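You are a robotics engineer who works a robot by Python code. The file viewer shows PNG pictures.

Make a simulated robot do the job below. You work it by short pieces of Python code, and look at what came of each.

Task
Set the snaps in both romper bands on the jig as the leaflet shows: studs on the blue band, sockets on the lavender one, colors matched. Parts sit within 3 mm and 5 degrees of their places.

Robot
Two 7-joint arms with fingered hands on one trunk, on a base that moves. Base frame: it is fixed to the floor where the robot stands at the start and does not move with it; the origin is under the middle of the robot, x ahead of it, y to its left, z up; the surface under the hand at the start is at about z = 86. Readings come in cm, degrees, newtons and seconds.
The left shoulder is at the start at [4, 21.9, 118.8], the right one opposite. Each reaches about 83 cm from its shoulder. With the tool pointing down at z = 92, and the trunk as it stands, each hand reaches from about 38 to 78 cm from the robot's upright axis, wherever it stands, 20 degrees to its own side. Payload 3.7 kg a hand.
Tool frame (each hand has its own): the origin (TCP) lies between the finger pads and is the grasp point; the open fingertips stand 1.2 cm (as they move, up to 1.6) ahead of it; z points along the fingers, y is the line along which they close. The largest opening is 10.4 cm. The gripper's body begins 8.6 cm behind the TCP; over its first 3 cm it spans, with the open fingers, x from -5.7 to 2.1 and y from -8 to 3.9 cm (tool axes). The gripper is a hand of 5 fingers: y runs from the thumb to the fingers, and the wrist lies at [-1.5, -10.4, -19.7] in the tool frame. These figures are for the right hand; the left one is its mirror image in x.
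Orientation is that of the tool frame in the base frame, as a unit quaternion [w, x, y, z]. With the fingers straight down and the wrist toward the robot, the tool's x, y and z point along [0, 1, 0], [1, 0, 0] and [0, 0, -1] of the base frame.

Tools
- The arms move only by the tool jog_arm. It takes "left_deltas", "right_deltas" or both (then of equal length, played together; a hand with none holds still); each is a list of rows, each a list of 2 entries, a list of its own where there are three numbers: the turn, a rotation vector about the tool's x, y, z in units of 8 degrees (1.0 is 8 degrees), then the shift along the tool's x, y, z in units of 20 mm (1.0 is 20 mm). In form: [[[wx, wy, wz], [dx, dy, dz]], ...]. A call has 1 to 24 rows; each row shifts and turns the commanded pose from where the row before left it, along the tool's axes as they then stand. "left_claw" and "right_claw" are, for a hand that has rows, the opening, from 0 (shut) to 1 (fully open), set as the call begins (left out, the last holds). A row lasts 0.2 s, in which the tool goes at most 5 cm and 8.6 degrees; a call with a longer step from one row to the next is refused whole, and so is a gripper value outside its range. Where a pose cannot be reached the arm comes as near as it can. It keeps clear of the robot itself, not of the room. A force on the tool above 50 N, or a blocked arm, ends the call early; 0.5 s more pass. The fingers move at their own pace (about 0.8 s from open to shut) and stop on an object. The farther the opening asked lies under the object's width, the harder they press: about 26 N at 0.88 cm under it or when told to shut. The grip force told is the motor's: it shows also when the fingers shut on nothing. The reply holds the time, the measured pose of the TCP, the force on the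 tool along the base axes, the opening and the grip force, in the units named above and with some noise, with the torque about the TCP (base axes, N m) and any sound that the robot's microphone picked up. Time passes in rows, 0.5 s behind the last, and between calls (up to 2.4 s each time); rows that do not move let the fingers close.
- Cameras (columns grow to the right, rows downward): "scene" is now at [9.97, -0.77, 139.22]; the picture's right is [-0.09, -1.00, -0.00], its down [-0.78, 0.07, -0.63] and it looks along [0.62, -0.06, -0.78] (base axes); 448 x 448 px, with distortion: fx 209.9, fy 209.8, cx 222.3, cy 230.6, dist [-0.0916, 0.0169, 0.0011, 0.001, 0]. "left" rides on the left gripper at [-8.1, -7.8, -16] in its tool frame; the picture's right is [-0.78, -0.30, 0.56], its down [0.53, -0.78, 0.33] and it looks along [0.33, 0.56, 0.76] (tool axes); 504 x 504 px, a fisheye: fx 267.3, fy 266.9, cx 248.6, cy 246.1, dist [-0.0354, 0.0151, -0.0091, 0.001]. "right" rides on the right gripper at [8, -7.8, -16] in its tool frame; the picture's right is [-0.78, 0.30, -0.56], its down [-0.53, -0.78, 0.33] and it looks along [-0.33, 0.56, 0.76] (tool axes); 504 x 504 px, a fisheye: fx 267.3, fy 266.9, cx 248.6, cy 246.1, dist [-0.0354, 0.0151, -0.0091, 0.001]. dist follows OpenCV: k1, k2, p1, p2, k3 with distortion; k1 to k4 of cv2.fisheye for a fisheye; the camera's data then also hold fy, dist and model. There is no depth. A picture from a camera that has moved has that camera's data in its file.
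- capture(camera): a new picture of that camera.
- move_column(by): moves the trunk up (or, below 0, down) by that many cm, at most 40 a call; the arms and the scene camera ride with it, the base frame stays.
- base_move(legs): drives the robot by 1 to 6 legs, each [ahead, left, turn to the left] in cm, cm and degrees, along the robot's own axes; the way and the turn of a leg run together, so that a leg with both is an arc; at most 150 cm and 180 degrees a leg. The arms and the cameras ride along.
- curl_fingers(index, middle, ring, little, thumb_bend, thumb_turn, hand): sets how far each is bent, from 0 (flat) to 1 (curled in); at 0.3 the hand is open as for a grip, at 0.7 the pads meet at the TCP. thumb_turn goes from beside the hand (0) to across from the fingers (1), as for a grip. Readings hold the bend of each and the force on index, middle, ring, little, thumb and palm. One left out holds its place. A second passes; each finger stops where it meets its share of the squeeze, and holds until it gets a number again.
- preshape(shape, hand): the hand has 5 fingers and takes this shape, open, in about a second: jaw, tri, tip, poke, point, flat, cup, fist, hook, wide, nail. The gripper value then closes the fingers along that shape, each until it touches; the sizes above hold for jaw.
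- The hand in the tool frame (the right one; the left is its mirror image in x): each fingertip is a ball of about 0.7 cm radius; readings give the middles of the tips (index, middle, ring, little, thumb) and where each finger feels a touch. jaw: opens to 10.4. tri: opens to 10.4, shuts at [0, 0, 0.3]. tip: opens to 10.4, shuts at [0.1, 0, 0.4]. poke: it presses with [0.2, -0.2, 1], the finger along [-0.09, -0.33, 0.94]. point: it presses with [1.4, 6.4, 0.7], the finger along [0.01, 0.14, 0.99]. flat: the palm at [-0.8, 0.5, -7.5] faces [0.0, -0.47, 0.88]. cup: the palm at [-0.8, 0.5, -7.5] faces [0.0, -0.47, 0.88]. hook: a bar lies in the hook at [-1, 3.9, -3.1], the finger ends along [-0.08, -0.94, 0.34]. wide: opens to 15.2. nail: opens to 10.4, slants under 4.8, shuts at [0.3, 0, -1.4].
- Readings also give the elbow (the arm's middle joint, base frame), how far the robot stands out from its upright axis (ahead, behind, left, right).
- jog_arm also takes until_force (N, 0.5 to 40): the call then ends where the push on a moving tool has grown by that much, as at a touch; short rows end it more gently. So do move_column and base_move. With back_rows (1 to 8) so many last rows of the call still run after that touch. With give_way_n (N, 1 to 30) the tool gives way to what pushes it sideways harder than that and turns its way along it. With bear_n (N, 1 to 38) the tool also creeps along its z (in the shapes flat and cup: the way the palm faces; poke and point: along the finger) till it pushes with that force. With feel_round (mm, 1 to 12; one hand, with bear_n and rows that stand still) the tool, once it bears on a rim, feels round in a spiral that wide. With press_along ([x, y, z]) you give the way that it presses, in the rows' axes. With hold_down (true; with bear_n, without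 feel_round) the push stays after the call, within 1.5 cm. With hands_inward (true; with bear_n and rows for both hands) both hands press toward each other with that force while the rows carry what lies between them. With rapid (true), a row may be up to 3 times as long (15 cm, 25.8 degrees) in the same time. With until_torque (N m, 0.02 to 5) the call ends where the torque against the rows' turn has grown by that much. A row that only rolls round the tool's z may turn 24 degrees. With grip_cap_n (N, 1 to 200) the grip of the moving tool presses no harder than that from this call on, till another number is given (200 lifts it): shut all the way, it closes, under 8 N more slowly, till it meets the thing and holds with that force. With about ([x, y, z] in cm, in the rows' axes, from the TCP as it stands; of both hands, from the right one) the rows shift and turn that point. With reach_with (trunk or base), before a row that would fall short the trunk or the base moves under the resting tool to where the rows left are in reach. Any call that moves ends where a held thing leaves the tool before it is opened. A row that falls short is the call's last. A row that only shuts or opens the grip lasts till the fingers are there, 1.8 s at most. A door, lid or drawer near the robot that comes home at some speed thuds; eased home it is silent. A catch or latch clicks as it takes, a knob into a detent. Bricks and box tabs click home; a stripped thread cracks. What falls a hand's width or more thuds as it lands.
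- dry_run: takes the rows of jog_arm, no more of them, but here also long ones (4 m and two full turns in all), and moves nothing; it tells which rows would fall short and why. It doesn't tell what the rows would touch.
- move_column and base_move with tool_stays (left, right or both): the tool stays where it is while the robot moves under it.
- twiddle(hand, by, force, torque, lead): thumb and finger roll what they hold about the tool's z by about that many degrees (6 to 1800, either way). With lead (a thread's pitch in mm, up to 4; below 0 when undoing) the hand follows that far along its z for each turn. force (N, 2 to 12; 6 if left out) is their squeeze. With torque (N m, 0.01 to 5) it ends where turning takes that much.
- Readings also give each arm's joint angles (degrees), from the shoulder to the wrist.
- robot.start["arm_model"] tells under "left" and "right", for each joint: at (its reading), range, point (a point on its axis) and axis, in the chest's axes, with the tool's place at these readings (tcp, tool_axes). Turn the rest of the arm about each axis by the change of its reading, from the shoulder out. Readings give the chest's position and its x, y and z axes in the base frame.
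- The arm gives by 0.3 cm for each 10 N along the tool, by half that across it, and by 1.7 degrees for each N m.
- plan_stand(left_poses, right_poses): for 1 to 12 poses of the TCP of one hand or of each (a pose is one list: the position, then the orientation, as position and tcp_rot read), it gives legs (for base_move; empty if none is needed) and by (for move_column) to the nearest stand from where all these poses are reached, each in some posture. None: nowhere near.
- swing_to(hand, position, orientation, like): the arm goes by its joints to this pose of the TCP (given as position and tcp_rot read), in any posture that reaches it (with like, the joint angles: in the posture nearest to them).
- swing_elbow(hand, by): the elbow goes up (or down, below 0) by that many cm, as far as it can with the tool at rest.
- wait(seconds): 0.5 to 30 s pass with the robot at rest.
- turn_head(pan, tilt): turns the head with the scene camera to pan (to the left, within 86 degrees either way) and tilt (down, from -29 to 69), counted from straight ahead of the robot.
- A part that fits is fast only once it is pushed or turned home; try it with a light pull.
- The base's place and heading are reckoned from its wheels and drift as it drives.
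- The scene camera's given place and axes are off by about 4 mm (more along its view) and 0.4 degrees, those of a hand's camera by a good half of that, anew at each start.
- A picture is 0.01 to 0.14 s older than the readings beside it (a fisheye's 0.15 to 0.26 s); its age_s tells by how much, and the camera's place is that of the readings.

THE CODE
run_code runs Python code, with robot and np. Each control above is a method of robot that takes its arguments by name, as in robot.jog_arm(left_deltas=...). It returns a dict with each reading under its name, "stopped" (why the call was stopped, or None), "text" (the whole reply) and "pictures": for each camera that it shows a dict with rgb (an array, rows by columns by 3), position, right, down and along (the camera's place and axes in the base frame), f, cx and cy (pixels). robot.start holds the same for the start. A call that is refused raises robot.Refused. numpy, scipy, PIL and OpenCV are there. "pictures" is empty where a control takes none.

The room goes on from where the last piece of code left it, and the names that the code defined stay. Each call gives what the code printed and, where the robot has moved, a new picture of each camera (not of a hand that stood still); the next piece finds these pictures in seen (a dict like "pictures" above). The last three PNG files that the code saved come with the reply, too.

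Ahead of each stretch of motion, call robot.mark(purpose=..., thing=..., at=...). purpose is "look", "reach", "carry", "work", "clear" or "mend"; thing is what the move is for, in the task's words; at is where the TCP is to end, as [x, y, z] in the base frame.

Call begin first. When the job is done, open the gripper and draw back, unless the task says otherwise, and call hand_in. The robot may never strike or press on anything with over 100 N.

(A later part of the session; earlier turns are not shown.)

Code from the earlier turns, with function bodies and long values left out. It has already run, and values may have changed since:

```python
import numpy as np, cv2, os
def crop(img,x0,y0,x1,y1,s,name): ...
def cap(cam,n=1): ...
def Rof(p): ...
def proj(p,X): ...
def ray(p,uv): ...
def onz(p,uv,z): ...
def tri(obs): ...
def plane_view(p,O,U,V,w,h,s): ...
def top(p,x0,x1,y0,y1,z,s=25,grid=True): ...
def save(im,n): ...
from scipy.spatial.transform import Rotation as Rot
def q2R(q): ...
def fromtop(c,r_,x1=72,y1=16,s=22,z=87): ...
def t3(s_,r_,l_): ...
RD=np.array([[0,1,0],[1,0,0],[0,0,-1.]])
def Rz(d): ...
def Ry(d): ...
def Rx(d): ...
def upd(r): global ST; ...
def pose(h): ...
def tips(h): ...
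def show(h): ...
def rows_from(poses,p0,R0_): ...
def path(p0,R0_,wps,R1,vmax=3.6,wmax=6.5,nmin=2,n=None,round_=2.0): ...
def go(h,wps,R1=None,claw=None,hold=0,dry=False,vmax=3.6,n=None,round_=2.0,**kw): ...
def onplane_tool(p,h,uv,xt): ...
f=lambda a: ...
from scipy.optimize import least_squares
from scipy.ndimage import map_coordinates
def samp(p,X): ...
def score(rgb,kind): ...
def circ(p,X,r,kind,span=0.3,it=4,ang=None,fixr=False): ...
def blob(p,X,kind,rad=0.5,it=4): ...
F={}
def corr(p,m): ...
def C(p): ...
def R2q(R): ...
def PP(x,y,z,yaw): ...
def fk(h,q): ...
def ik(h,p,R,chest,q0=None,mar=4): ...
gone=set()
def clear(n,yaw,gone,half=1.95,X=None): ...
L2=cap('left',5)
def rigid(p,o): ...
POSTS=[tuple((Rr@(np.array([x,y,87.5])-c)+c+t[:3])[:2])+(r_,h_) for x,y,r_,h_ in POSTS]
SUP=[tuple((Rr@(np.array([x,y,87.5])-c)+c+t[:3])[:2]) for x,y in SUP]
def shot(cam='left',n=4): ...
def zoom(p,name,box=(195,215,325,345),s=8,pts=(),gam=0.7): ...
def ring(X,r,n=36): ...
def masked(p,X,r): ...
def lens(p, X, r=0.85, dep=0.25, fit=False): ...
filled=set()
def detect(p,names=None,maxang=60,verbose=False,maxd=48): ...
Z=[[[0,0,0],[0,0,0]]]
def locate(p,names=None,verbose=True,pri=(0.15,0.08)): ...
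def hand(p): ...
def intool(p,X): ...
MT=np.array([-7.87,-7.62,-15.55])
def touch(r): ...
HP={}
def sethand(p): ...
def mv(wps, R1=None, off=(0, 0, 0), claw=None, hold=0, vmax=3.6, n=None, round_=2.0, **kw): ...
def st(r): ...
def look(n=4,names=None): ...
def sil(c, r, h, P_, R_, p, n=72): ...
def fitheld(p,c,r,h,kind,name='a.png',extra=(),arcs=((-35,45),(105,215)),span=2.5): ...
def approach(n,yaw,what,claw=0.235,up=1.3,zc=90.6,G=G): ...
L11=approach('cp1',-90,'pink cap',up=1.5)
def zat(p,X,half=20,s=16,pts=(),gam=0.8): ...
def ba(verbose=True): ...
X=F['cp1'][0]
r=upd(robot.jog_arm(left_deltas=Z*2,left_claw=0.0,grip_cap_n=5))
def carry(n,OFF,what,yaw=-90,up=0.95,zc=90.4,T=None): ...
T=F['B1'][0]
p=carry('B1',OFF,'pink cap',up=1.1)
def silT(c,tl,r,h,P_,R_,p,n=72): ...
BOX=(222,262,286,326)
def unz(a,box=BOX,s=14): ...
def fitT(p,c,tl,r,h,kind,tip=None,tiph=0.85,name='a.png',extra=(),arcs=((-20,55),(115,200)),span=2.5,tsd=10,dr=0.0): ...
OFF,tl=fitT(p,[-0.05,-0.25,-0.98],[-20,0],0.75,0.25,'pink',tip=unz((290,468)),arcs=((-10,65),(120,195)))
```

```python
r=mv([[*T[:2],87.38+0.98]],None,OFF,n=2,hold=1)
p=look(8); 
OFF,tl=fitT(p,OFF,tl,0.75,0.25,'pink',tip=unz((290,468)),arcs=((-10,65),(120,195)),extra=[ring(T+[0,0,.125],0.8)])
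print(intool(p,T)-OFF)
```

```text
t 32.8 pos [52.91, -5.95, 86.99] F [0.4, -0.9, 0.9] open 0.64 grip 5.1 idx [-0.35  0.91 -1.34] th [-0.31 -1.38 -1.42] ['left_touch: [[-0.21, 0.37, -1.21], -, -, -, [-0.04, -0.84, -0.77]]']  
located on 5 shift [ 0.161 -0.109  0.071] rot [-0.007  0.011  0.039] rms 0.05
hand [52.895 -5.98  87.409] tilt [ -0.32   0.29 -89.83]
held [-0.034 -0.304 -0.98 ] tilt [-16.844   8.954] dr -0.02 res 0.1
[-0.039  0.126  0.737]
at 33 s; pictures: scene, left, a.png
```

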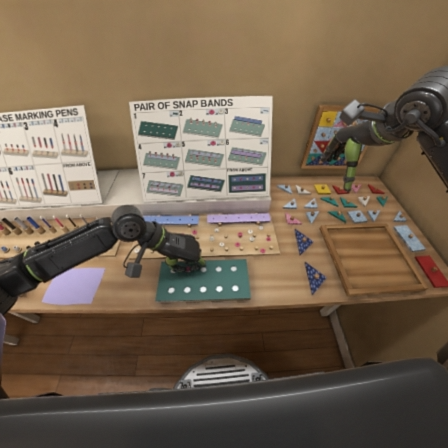

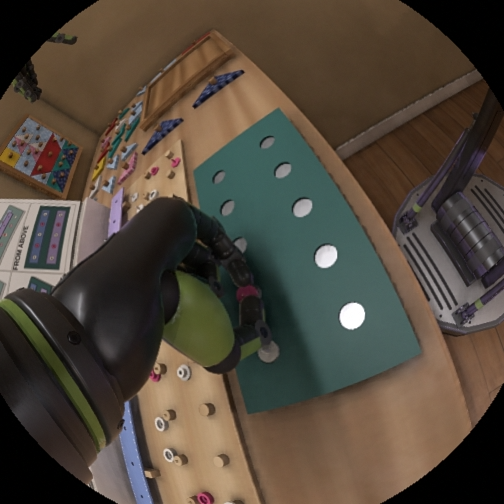

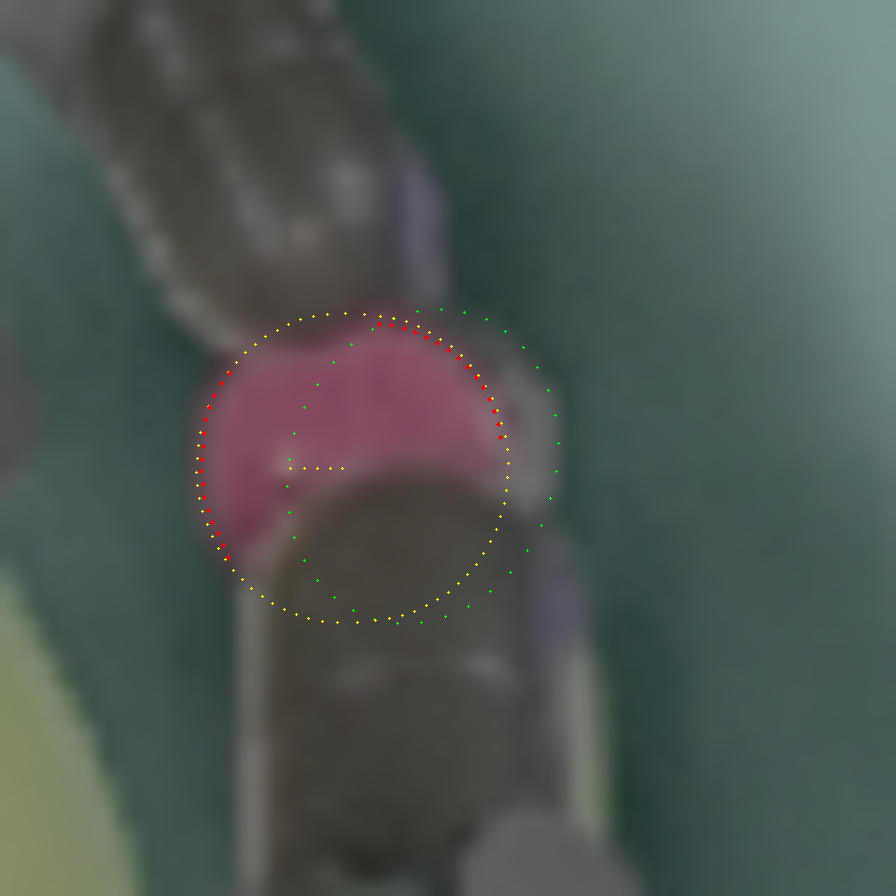

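```python
r=mv([[*T[:2],87.33+0.98]],None,OFF+[0,0.02,0],n=1,hold=1)
p=look(8); 
OFF,tl=fitT(p,OFF,tl,0.75,0.25,'pink',tip=unz((290,468)),arcs=((-10,65),(120,195)),extra=[ring(T+[0,0,.125],0.8)],name='b.png')
e=intool(p,T)-OFF; print(e)
def release(what,claw=0.22):
    robot.mark(purpose='clear',thing=what,at=[float(x) for x in HP['p']+[0,0,2.5]])
    r=upd(robot.jog_arm(left_deltas=Z*2,left_claw=claw)); st(r)
    p=look(8); zoom(p,'a.png',box=(222,262,286,326),s=14,pts=[ring(T+[0,0,.125],0.8)],gam=0.55); return p
if np.hypot(*e[:2])<0.055: p=release('pink cap')
```

```text
t 33.3 pos [52.78, -6.06, 86.98] F [0.1, 0.0, 2.0] open 0.64 grip 5.0 idx [-0.35  0.91 -1.34] th [-0.26 -1.42 -1.5 ] ['left_touch: [[-0.26, 0.37, -1.17], -, -, -, [0.01, -0.99, -0.88]]']  
located on 6 shift [ 0.183  0.068 -0.032] rot [0.004 0.042 0.049] rms 0.04
hand [52.857 -5.938 87.323] tilt [ -0.24   0.25 -89.84]
held [-0.034 -0.306 -0.98 ] tilt [-16.84    8.907] dr -0.016 res 0.12
[-0.001  0.169  0.65 ]
at 33 s; pictures: scene, b.png
```

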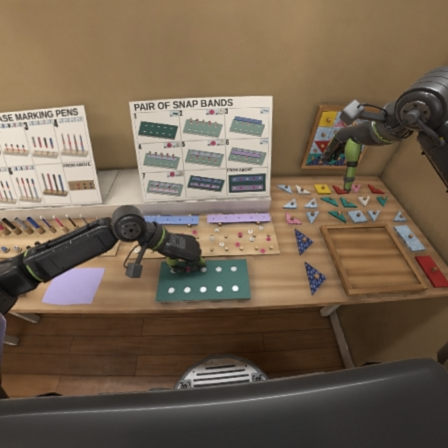

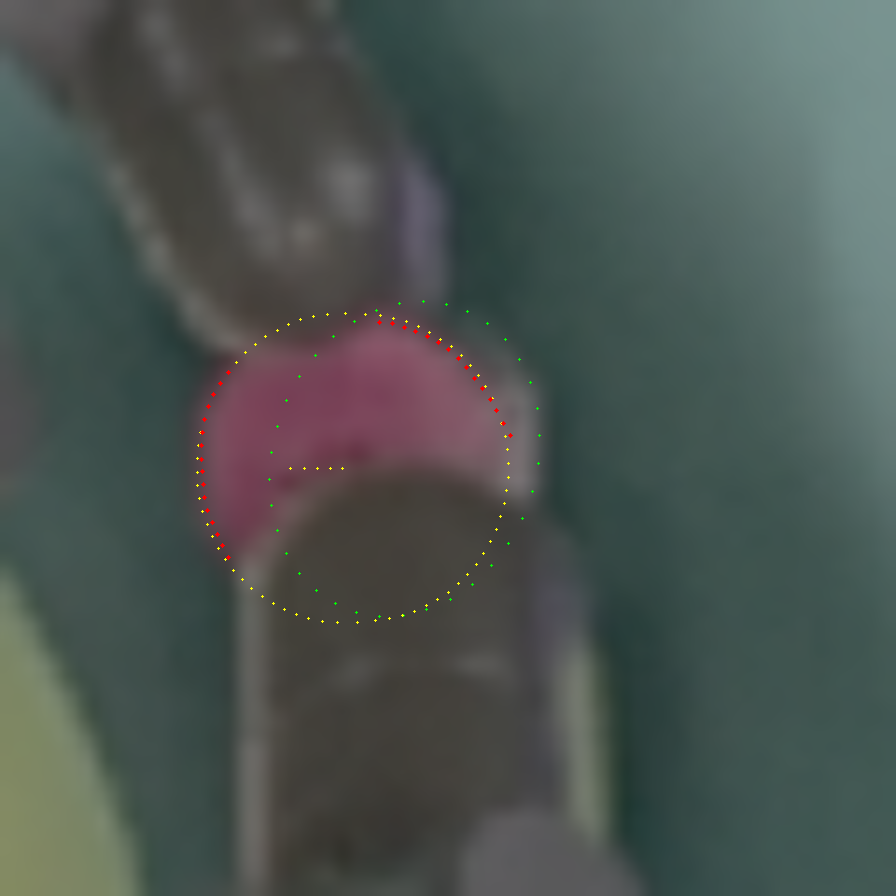

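```python
def nudge(d,**kw):
    r=upd(robot.jog_arm(left_deltas=[[[0,0,0],[float(x)/2 for x in d]]]+Z,**kw)); st(r); return r
nudge([0,0.07,-0.09])
p=look(8)
OFF,tl=fitT(p,OFF,tl,0.75,0.25,'pink',tip=unz((290,468)),arcs=((-10,65),(120,195)),extra=[ring(T+[0,0,.125],0.8)],name='b.png')
e=intool(p,T)-OFF; print(e)
if np.hypot(*e[:2])<0.055: p=release('pink cap')
```

```text
t 33.8 pos [52.83, -6.17, 86.99] F [0.4, 0.3, 0.6] open 0.58 grip 5.4 idx [-0.39  0.83 -1.33] th [-0.21 -1.37 -1.56] ['left_touch: [[-0.27, 0.58, -1.1], -, -, -, [-0.09, -0.92, -0.83]]']  
located on 5 shift [ 0.091 -0.05  -0.073] rot [-0.018  0.025  0.041] rms 0.04
hand [52.747 -6.108 87.313] tilt [ -0.28   0.3  -89.86]
held [-0.029 -0.286 -0.98 ] tilt [-17.86    9.136] dr -0.014 res 0.09
[ 0.104 -0.019  0.64 ]
at 34 s; pictures: scene, b.png
```

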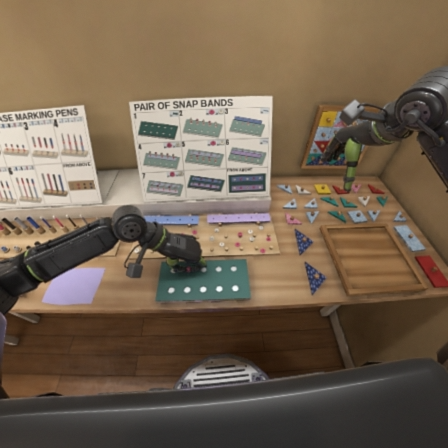

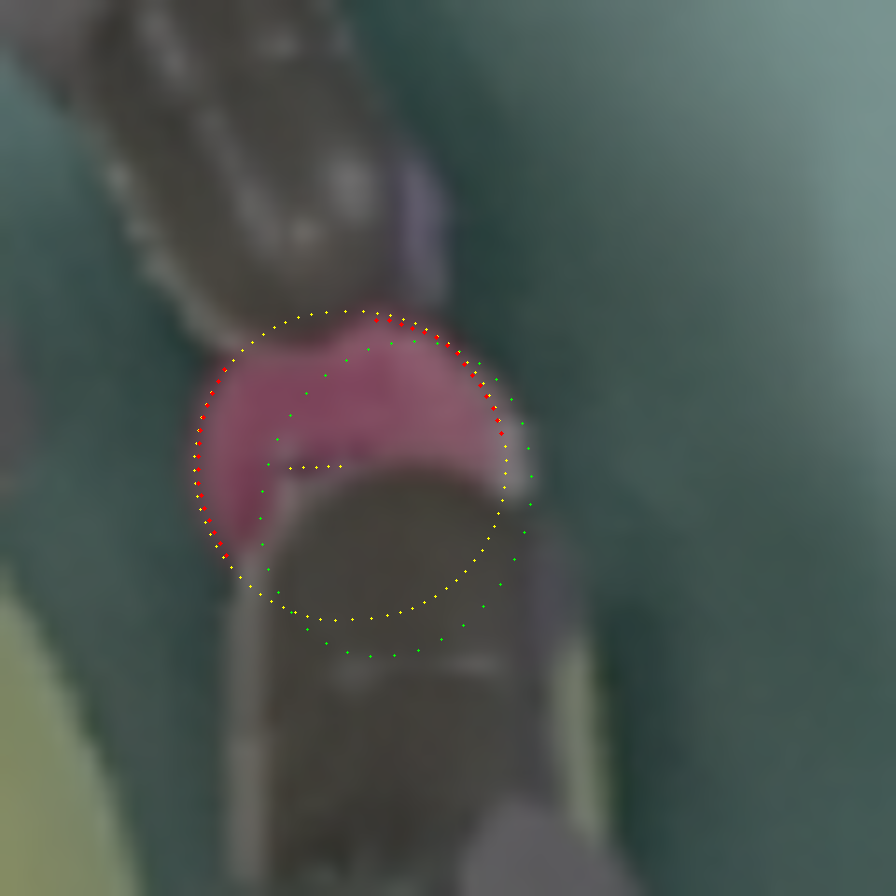

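```python
r=upd(robot.wait(seconds=0.5)); st(r)
p=look(8)
OFF,tl=fitT(p,OFF,tl,0.75,0.25,'pink',tip=unz((290,468)),arcs=((-10,65),(120,195)),extra=[ring(T+[0,0,.125],0.8)],name='b.png')
e=intool(p,T)-OFF; print(e,(p['position']-p['tcp'])@p['R'],p['age_s'])
```

```text
t 34.3 pos [52.84, -6.17, 87.0] F [0.3, 0.38, 0.73] open 0.58 grip 5.1 idx [-0.39  0.83 -1.33] th [-0.21 -1.37 -1.56] ['left_touch: [[-0.32, 0.62, -1.15], -, -, -, [-0.05, -0.96, -0.77]]']  
located on 6 shift [ 0.08  -0.067 -0.049] rot [-0.024  0.021  0.028] rms 0.07
hand [52.744 -6.134 87.346] tilt [ -0.3    0.25 -89.84]
held [-0.023 -0.273 -0.98 ] tilt [-18.638   9.372] dr -0.006 res 0.08
[ 0.102 -0.058  0.672] [ -7.978  -7.9   -16.002] 0.204
at 34 s; pictures: scene, b.png
```

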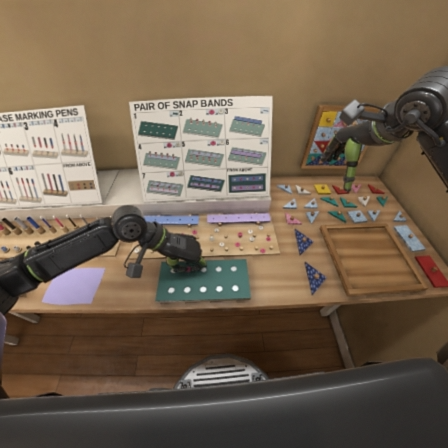

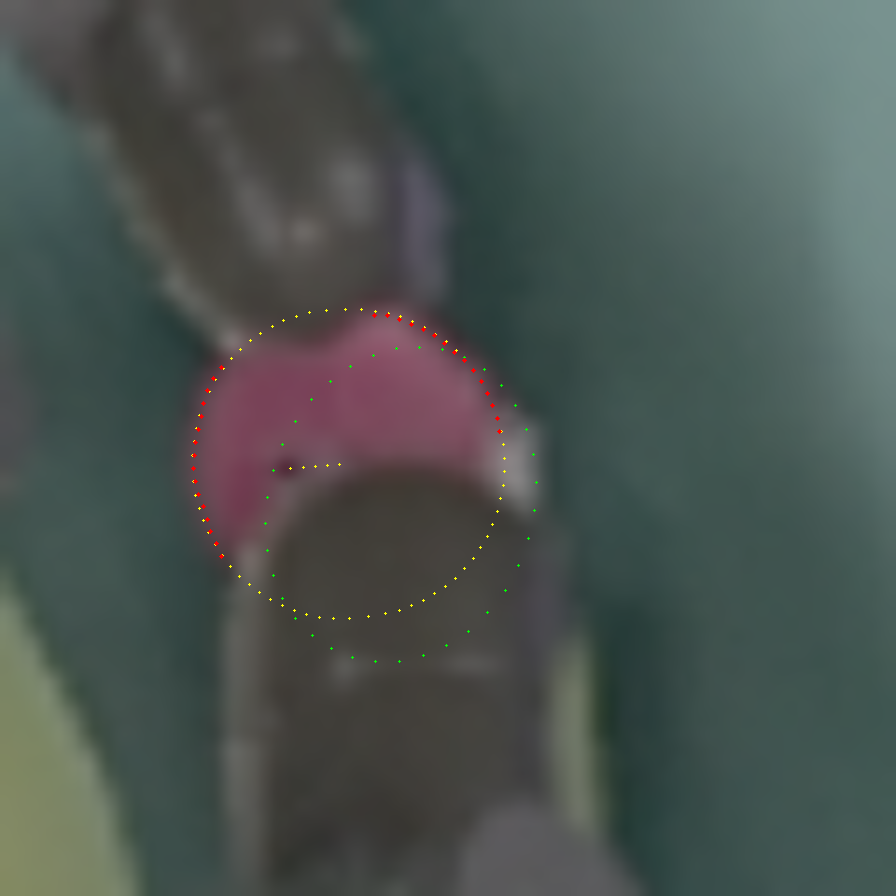

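```python
def nudge(d,hold=3,**kw):
    r=upd(robot.jog_arm(left_deltas=[[[0,0,0],[float(x)/2 for x in d]]]+Z*hold,**kw)); st(r); return r
nudge([0.10,-0.055,0.0])
p=look(8)
OFF,tl=fitT(p,OFF,tl,0.75,0.25,'pink',tip=unz((288,468)),arcs=((-10,65),(120,195)),extra=[ring(T+[0,0,.125],0.8)],name='b.png')
e=intool(p,T)-OFF; print(e)
if np.hypot(*e[:2])<0.055: p=release('pink cap')
```

```text
t 35.2 pos [52.92, -6.21, 86.93] F [-0.17, -0.26, 0.38] open 0.58 grip 5.0 idx [-0.33  0.86 -1.33] th [-0.25 -1.27 -1.48] ['left_touch: [[-0.19, 0.49, -1.28], -, -, -, [-0.12, -0.88, -0.81]]']  
located on 6 shift [ 0.016 -0.04  -0.044] rot [-0.024 -0.019 -0.024] rms 0.08
hand [52.883 -6.068 87.363] tilt [ -0.25   0.29 -89.83]
held [-0.012 -0.251 -0.98 ] tilt [-19.578   9.018] dr -0.014 res 0.07
[-0.049 -0.016  0.691]
t 37.5 pos [52.78, -6.11, 87.04] F [0.0, -0.55, 1.08] open 2.42 grip 0.1 idx [-0.24  1.95 -1.34] th [-0.23 -1.83 -1.49] ['left_touch: [-, -, -, -, [0.17, -4.64, -1.3]]']  
located on 5 shift [ 0.056 -0.018 -0.082] rot [-0.034 -0.007 -0.02 ] rms 0.04
hand [52.89  -6.015 87.384] tilt [ -0.19   0.35 -89.84]
at 37 s; pictures: scene, left, b.png, a.png
```

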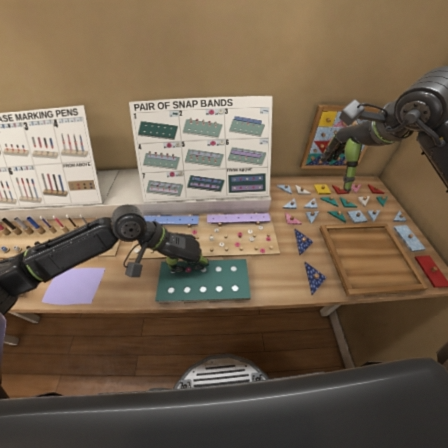

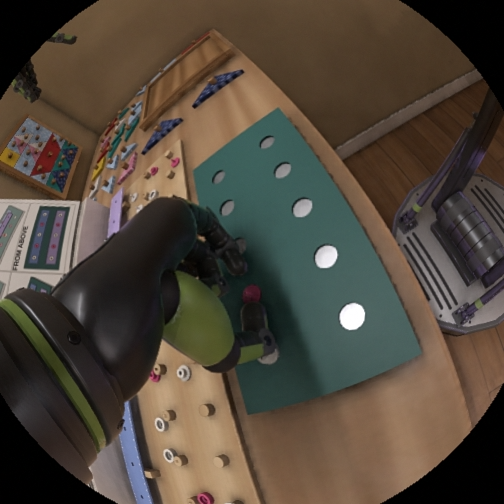

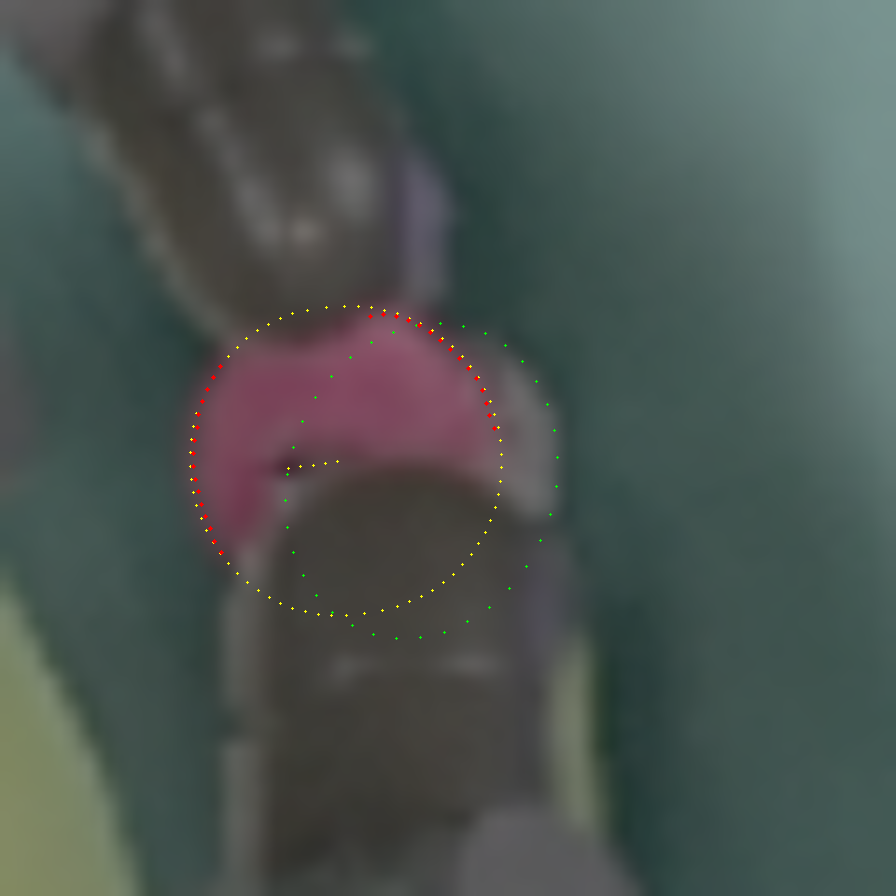

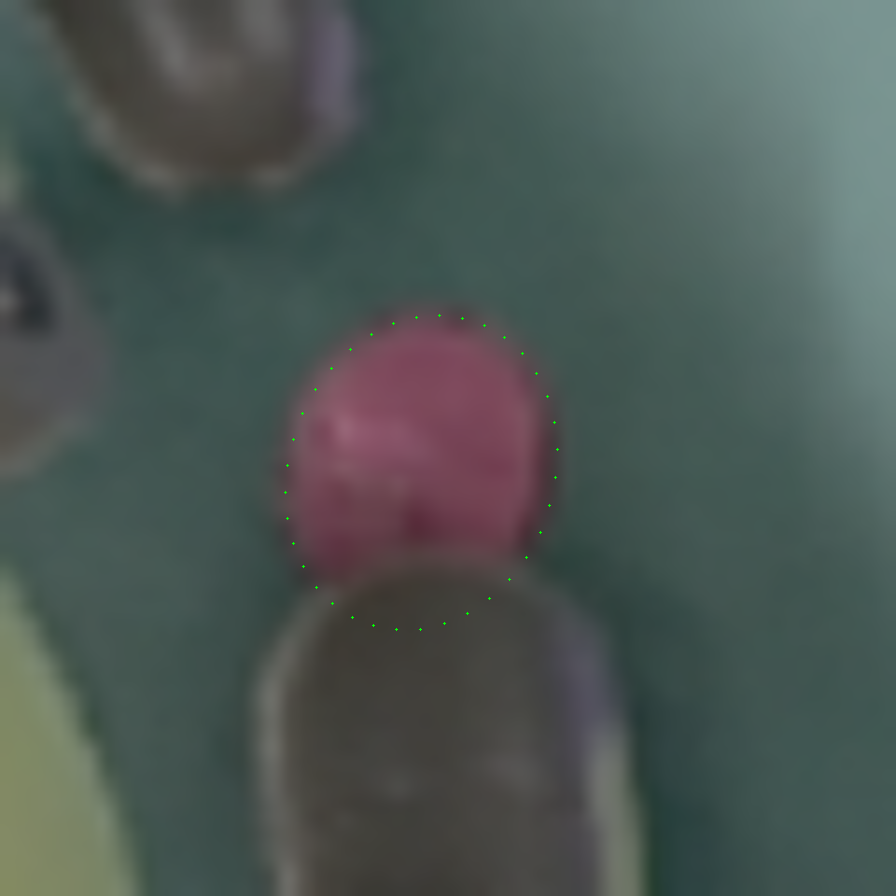

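```python
def clear(n,yaw,gone,half=1.88,X=None,z0=None):
    X=F[n][0] if X is None else X; u=Rz(yaw)@[1,0,0]
    if z0 is None: z0=0.72 if X[2]>87.8 else 0
    S=[(-s,0.8,0.8) for s in(1.4,half)]+[(-half-2.6*t,0.8+0.65*t,0.85) for t in np.linspace(0,1,8)]+[(s,0.7,0.7) for s in(1.1,half)]+[(half+1.25*t,0.7+1.4*t,0.7) for t in np.linspace(0,1,4)]+[(half+1.25+1.4*t,2.1+2*t,0.8) for t in np.linspace(0,1,4)]
    ob=[(x,y,0.5,0.75) for x,y,_,_ in POSTS]+[(x,y,0.1,1.1) for x,y,_,h in POSTS if h>1]+[(x+0.1+0.4*k,y,0.45,1.05) for x,y in SUP for k in range(10)]
    for m in F:
        if m[0] in 'csk' and m!=n and m not in gone:
            x,y,z=F[m][0]; b=0.73 if z>87.8 else (0.4 if m=='sw3' else 0)
            ob+= {'c':[(x,y,0.76,b+0.27),(x,y,0.12,b+1.05)],'s':[(x,y,0.73,b+0.25),(x,y,0.42,b+0.6)],'k':[(x,y,0.76,b+0.55)]}[m[0]]
    for b in('hb','hl'):
        if b not in gone:
            for t in np.linspace(-0.02,1.02,30):
                Y=F[b+'0'][0]*(1-t)+F[b+'4'][0]*t; ob.append((Y[0],Y[1],1.7,1.3))
    ob=np.array(ob); best=9
    ob=ob[np.hypot(ob[:,0]-X[0],ob[:,1]-X[1])>0.45]
    for s,h,r in S:
        c=X[:2]+u[:2]*s; d=np.maximum(np.hypot(ob[:,0]-c[0],ob[:,1]-c[1])-ob[:,2],0); dz=np.maximum(h+z0-ob[:,3],0)
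        best=min(best,(np.hypot(d,dz)-r).min())
    return best
order=['cw3','cp2','cw4','hb','sw1','sp1','sw2','sp2','sw3','cw1','cp3','cw5','cp4','cw6','hl','kw2','kp1','kw1','kp2','kw3']
Y=list(range(-125,-64,5))+list(range(-60,71,10)); print('    ',' '.join('%4d'%y for y in Y)); g=set(gone)
for n in order:
    if n[0]!='h': print('%4s'%n,' '.join('%4.1f'%clear(n,y,g) for y in Y))
    g.add(n)
# check the post table against the latest close picture
big=zoom(L11,None,box=(150,100,330,460),s=3,gam=1,pts=[ring([x,y,87.85],0.5,16) for x,y,_,_ in POSTS]+[[[x,y,88.15]] for x,y in SUP])
b2=zoom(L2,None,box=(250,100,504,330),s=4,gam=1,pts=[ring([x,y,87.85],0.5,16) for x,y,_,_ in POSTS]+[[[x,y,88.15]] for x,y in SUP])
save(big,'a.png'); save(b2,'b.png')
```

```text
-125 -120 -115 -110 -105 -100  -95  -90  -85  -80  -75  -70  -65  -60  -50  -40  -30  -20  -10    0   10   20   30   40   50   60   70
 cw3 -0.4 -0.3 -0.0  0.2  0.0 -0.1 -0.2 -0.2 -0.2 -0.1 -0.0 -0.2 -0.4 -0.4 -0.4 -0.3 -0.3 -0.2  0.0 -0.1 -0.4 -0.7 -0.7 -0.7 -0.3  0.0  0.4
 cp2 -0.3 -0.0  0.2  0.4  0.5  0.3  0.1 -0.1 -0.2 -0.2 -0.2 -0.1 -0.3 -0.6 -0.3  0.2  0.2 -0.1 -0.3 -0.5 -0.7 -0.8 -0.6 -0.4 -0.2  0.2  0.5
 cw4 -0.7 -0.7 -0.6 -0.4 -0.2  0.0  0.2  0.5  0.3  0.1 -0.2 -0.4 -0.4 -0.4 -0.4 -0.2 -0.3 -0.2  0.0 -0.1 -0.5 -0.7 -0.8 -0.7 -0.5 -0.1  0.2
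 sw1 -0.4 -0.2  0.0  0.3  0.6  0.8  0.9  0.6  0.3  0.1 -0.2 -0.3 -0.4 -0.4 -0.2 -0.1 -0.3 -0.3 -0.2 -0.5 -0.7 -0.8 -0.8 -0.6 -0.3  0.1  0.3
 sp1 -0.1  0.0  0.1  0.1  0.0 -0.0 -0.0 -0.0 -0.1 -0.3 -0.5 -0.5 -0.3 -0.1  0.2 -0.0 -0.3 -0.5 -0.7 -0.8 -0.8 -0.8 -0.7 -0.5 -0.2 -0.0 -0.2
 sw2  0.2  0.5  0.7  1.0  0.9  0.8  0.7  0.6  0.5  0.4  0.3  0.1 -0.1 -0.2 -0.6 -0.7 -0.8 -0.6 -0.6 -0.6 -0.6 -0.4 -0.4 -0.6 -0.2  0.2  0.8
 sp2  0.8  0.7  0.7  0.7  0.7  0.4  0.3  0.2  0.2  0.3  0.5  0.7  0.9  1.0  0.8  0.4  0.0 -0.1  0.1  0.5  0.7  1.1  1.0  0.7  0.5  0.4  0.4
 sw3 -0.2 -0.1 -0.1 -0.3 -0.5 -0.5 -0.2  0.0  0.1  0.1  0.0 -0.0 -0.1 -0.2 -0.3 -0.4 -0.6 -0.7 -0.7 -0.7 -0.7 -0.7 -0.7 -0.5 -0.4 -0.3 -0.1
 cw1  1.6  1.7  1.6  1.5  1.4  1.4  1.4  1.4  1.5  1.5  1.6  1.5  1.4  1.2  1.0  0.7  0.5  0.4  0.4  0.4  0.5  0.7  1.0  1.3  1.5  1.0  0.6
 cp3 -0.3 -0.1  0.2  0.4  0.5  0.6  0.6  0.4  0.2 -0.1 -0.3 -0.4 -0.4 -0.4 -0.1 -0.0 -0.2 -0.3 -0.1 -0.4 -0.7 -0.8 -0.8 -0.8 -0.4 -0.1  0.2
 cw5  0.1  0.2  0.4  0.5  0.7  0.8  0.9  0.6  0.3  0.1 -0.2 -0.3 -0.6 -0.6 -0.2  0.3 -0.0 -0.3 -0.5 -0.5 -0.7 -0.8 -0.8 -0.6 -0.3  0.1  0.3
 cp4 -0.8 -0.8 -0.8 -0.8 -0.8 -0.8 -0.7 -0.6 -0.4 -0.4 -0.4 -0.3 -0.3 -0.1  0.1  0.5  0.8  1.0  0.8  0.7  0.5  0.3  0.0 -0.3 -0.6 -0.7 -0.7
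 cw6 -0.8 -0.8 -0.6 -0.3 -0.1 -0.0  0.1  0.2  0.3  0.4  0.5  0.3  0.1 -0.1 -0.4 -0.7 -0.7 -0.7 -0.7 -0.7 -0.7 -0.7 -0.7 -0.7 -0.5 -0.4 -0.2
 kw2 -0.0  0.1 -0.1 -0.3 -0.4 -0.4 -0.4 -0.4 -0.4 -0.4 -0.4 -0.5 -0.6 -0.5 -0.1  0.5  0.3  0.0 -0.3 -0.6 -0.8 -0.8 -0.8 -0.7 -0.3 -0.0  0.1
 kp1 -0.3 -0.2 -0.1  0.0  0.1  0.2  0.3  0.4  0.5  0.6  0.5  0.4  0.3  0.2  0.1 -0.1 -0.3 -0.5 -0.7 -0.7 -0.7 -0.7 -0.7 -0.6 -0.4 -0.2 -0.0
 kw1  0.3  0.6  0.7  0.8  0.9  0.8  0.7  0.4  0.1 -0.1 -0.2 -0.1 -0.0 -0.1 -0.3 -0.6 -0.8 -0.8 -0.8 -0.8 -0.5 -0.3 -0.0  0.2 -0.0 -0.5 -0.3
 kp2  0.1 -0.1 -0.2 -0.5 -0.5 -0.3 -0.1  0.1  0.1  0.1 -0.0 -0.1 -0.2 -0.3 -0.4 -0.6 -0.7 -0.7 -0.7 -0.7 -0.7 -0.6 -0.5 -0.3 -0.1  0.0  0.2
 kw3 -0.2 -0.4 -0.5 -0.7 -0.6 -0.4 -0.3 -0.2 -0.3 -0.4 -0.5 -0.6 -0.7 -0.7 -0.7 -0.7 -0.7 -0.6 -0.4 -0.3 -0.4 -0.4 -0.0  0.5  0.6  0.4  0.2
at 37 s; pictures: a.png, b.png
```

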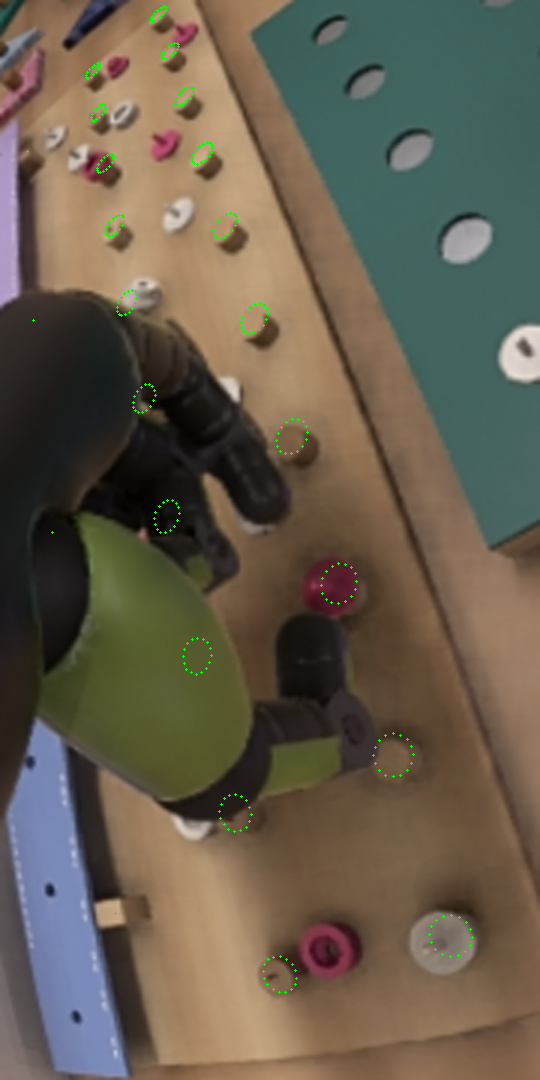

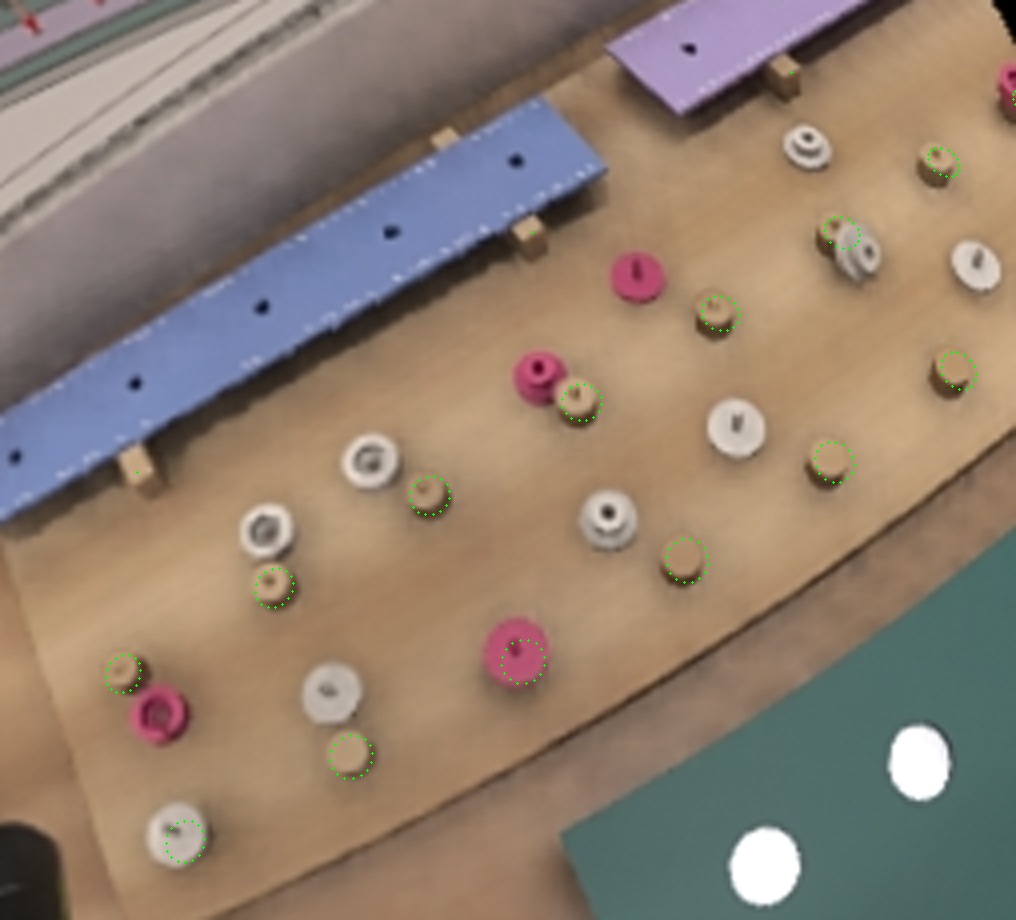

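```python
G=np.array([-0.18,-0.10,-0.86])
def approach(n,yaw,what,claw=0.225,up=1.3,zc=90.5):
    X=F[n][0]; R1=Rz(yaw)@RD; s=HP['p']+HP['R']@G
    robot.mark(purpose='reach',thing=what,at=[float(x) for x in X-R1@G])
    p0,R0_=HP['p'],HP['R']
    ps=[(p0+[0,0,0.5],R0_)]+[(a-A@G,A) for a,A in path(s+[0,0,0.5],R0_,[[s[0],s[1],max(zc,s[2]+2)],[X[0],X[1],zc],[X[0],X[1],X[2]+up]],R1,round_=1.2)]
    r=upd(robot.jog_arm(left_deltas=rows_from(ps,p0,R0_)+Z*2,left_claw=claw)); HP['p'],HP['R']=ps[-1]; st(r)
    p=look(6); print('part in tool',intool(p,X)); return p
p=approach('cw4',-90,'white cap',up=1.5); L12=p
def seatview(p,names,name='b.png'):
    ims=[zat(p,F[n][0],16,14,pts=[ring(F[n][0]+[0,0,.125],0.8),F[n][0]+np.outer(np.arange(0.125,1.2,0.25),[0,0,1])]) for n in names]
    save(np.hstack(ims),name)
zoom(p,'a.png',box=(215,215,325,375),s=6,pts=[ring(F['cw4'][0],0.75)])
seatview(p,['B0','B1'])
```

```text
t 39.6 pos [61.35, -15.88, 87.51] F [0.36, 0.46, -0.43] open 2.49 grip 0.0 idx [-0.24  1.95 -1.34] th [-0.19 -1.93 -1.49] []  
located on 13 shift [ 0.132 -0.054  0.104] rot [-0.075 -0.147 -0.004] rms 0.19
hand [ 61.216 -15.721  87.881] tilt [  0.19   0.13 -89.94]
part in tool [-0.235  0.007  0.641]
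at 40 s; pictures: scene, left, a.png, b.png
```

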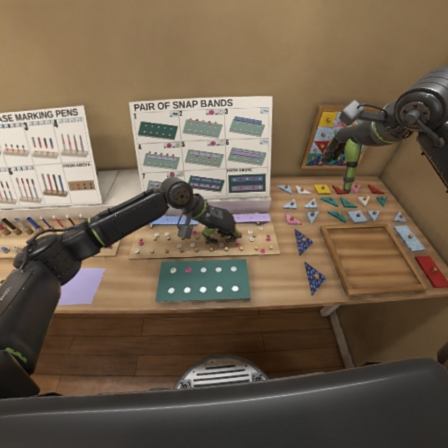

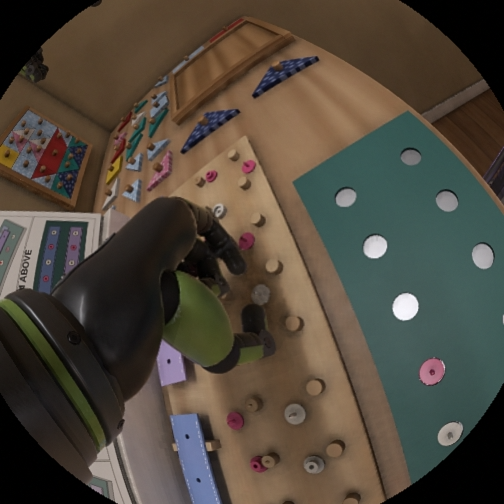

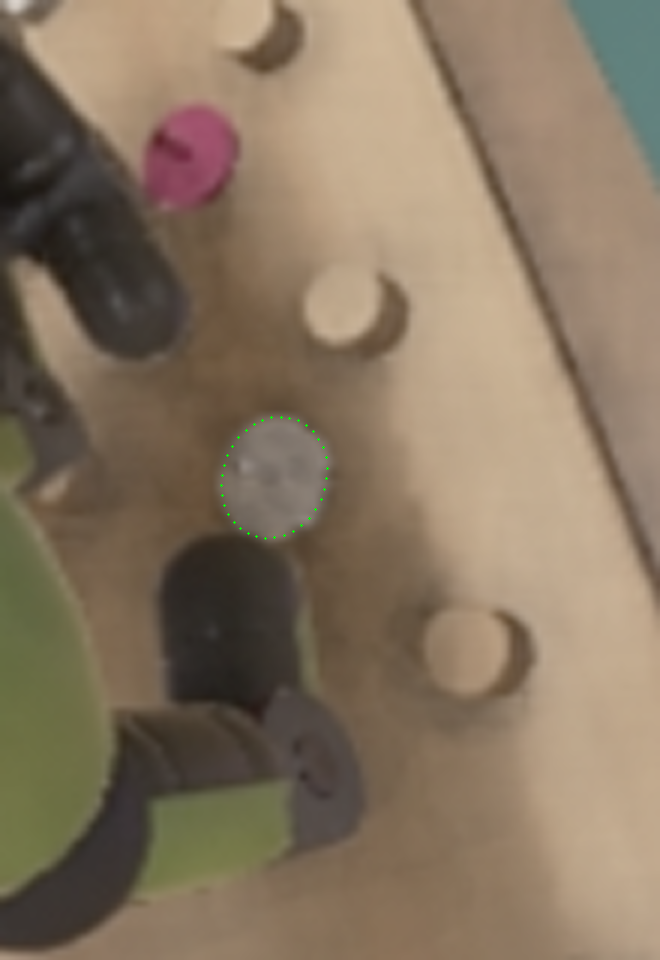

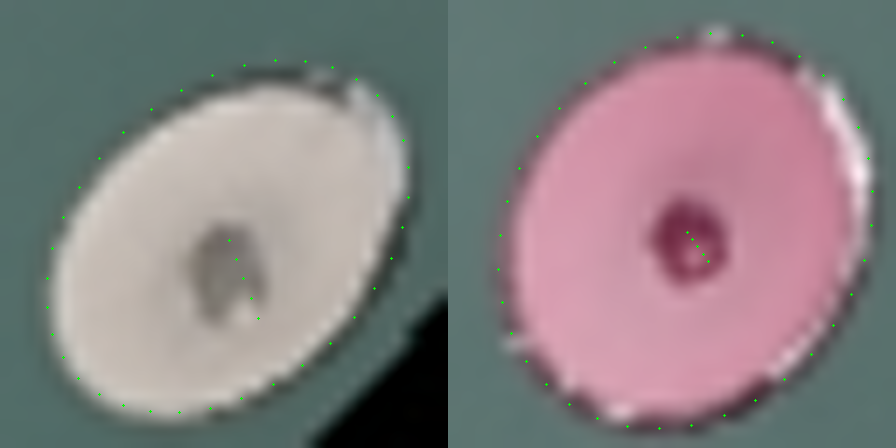

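```python
def pick(n,Gz=-0.78,Gxy=(-0.19,-0.10),cap_n=5,X=None,zfl=None):
    X=F[n][0] if X is None else X
    mv([[X[0],X[1],X[2]+0.9],X],None,[Gxy[0],Gxy[1],Gz],n=4,round_=0.3)
    r=upd(robot.jog_arm(left_deltas=Z*4,bear_n=3)); st(r)
    if r['left_mean force'][2]<1.0 and r['left_wrist_force'][2]<2:
        r=upd(robot.jog_arm(left_deltas=Z*3,bear_n=3)); st(r)
    p=look(4); e=intool(p,X); print('before closing',e)
    tc=[l for l in r['text'].split('\n') if l.startswith('left_touch')]
    if e[2]>-0.72 or abs(e[0]-Gxy[0])>0.17 or abs(e[1]-Gxy[1])>0.25:
        print('NOT CLOSED'); zoom(p,'a.png',box=(215,235,305,365),s=8,pts=[ring(X,0.75)]); return p,False
    r=upd(robot.jog_arm(left_deltas=Z*3,left_claw=0.0,grip_cap_n=cap_n,bear_n=3)); st(r)
    gone.add(n); p=look(6); print('part was at',intool(p,X)); return p,True
p,ok=pick('cw4')
if ok: OFF,tl=fitT(p,[-0.18,-0.18,-0.82],[0,0],0.75,0.25,'white',tsd=2,arcs=((-20,50),(125,195)))
```

```text
t 40.7 pos [61.23, -15.95, 86.21] F [0.0, -0.5, 0.3] open 2.49 grip 0.1 idx [-0.24  1.95 -1.34] th [-0.19 -1.93 -1.49] []  
t 41.7 pos [61.32, -15.89, 86.06] F [-0.16, -0.13, 2.4] open 2.38 grip 0.1 idx [-0.22  1.86 -1.46] th [-0.19 -1.93 -1.49] ['left_touch: [[-0.59, 1.53, -0.68], -, -, -, [-0.13, -1.99, -0.66]]']  
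located on 11 shift [0.03  0.038 0.103] rot [ 0.003 -0.144  0.032] rms 0.22
hand [ 61.152 -15.826  86.402] tilt [  0.2   -0.23 -89.99]
before closing [-0.166 -0.1   -0.839]
t 42.8 pos [61.29, -16.08, 86.17] F [-0.1, -1.64, 3.62] open 1.1 grip 1.1 idx [-0.36  0.79 -1.38] th [-0.19 -1.78 -1.5 ] ['left_touch: [[-0.58, 1.0, -0.66], -, -, -, [-0.21, -1.29, -0.86]]']  
located on 11 shift [-0.141  0.069  0.011] rot [ 0.042 -0.062  0.134] rms 0.21
hand [ 61.109 -15.905  86.459] tilt [  0.11  -0.29 -89.95]
part was at [-0.124 -0.178 -0.782]
held [-0.244 -0.259 -0.82 ] tilt [ 0.388 -0.132] dr -0.121 res 0.22
at 43 s; pictures: scene, left, a.png
```

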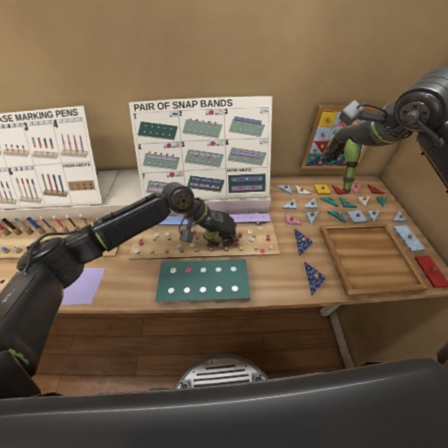

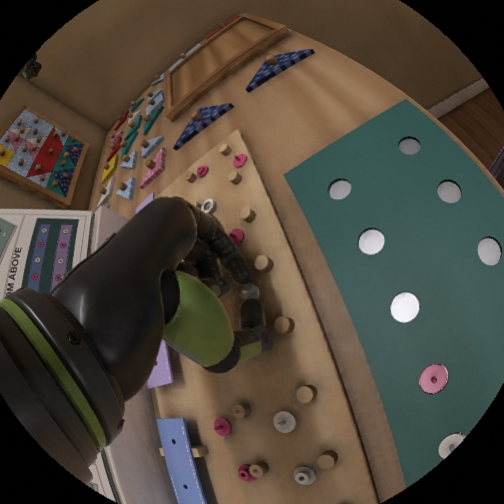

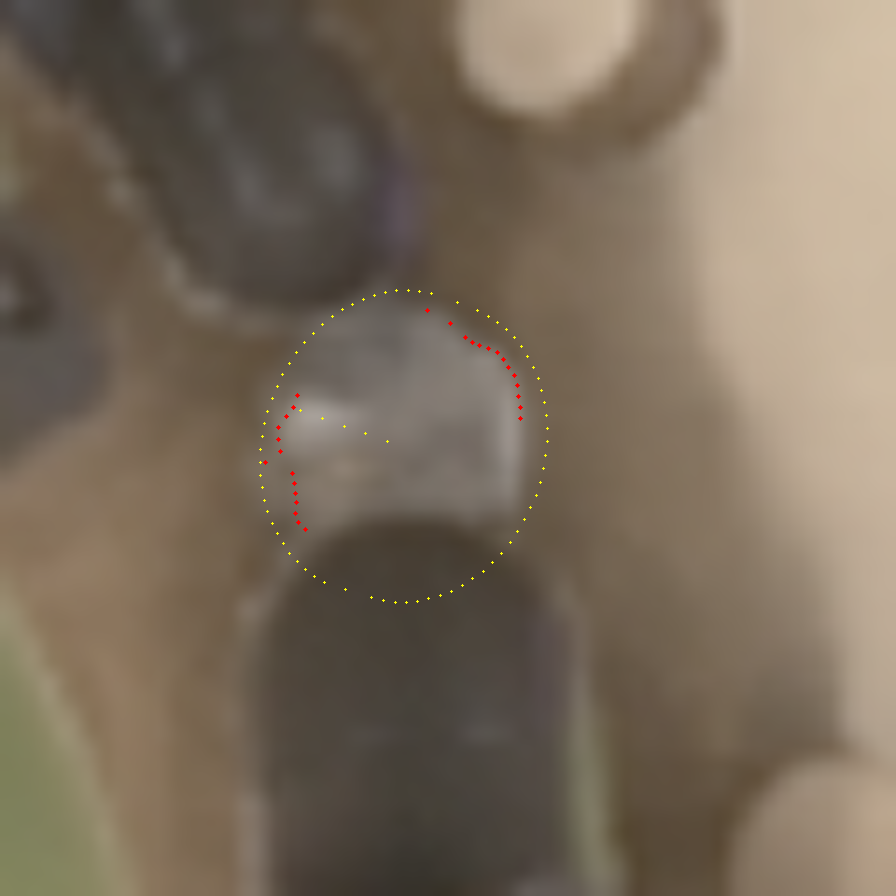

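```python
r=upd(robot.jog_arm(left_deltas=Z*3,bear_n=3)); st(r); print(r['left_finger forces'])
p=look(6); print({n:tuple(np.round(proj(C(p),F[n][0])[0]-p['o'][n],2).tolist()) for n in p['o']})
zoom(p,'a.png',box=BOX,s=14,gam=0.55,pts=[ring(F['cw4'][0],0.75)]);
```

```text
t 43.9 pos [61.27, -15.91, 86.17] F [0.14, 0.71, 4.04] open 0.87 grip 5.2 idx [-0.24  0.9  -1.32] th [-0.25 -1.59 -1.5 ] ['left_touch: [[-0.24, 0.47, -0.69], -, -, -, [-0.05, -0.95, -0.82]]']  
[6.6, 0.1, 0.0, 0.0, 6.5, 0.1]
located on 11 shift [-0.008  0.012  0.091] rot [ 0.011 -0.149 -0.022] rms 0.22
hand [ 61.131 -15.806  86.503] tilt [  0.21  -0.03 -89.99]
{'B2': (-0.2, -0.46), 'B3': (0.34, -0.2), 'F3': (-0.08, -0.01), 'hb3': (0.16, 0.01), 'B4': (0.48, 0.1), 'F4': (0.09, 0.16), 'hb4': (-0.01, 0.07), 'cw3': (0.01, 0.08), 'cp2': (-0.04, 0.32), 'cp4': (-0.17, -0.3), 'sw1': (-0.31, -0.11)}
at 44 s; pictures: scene, a.png
```

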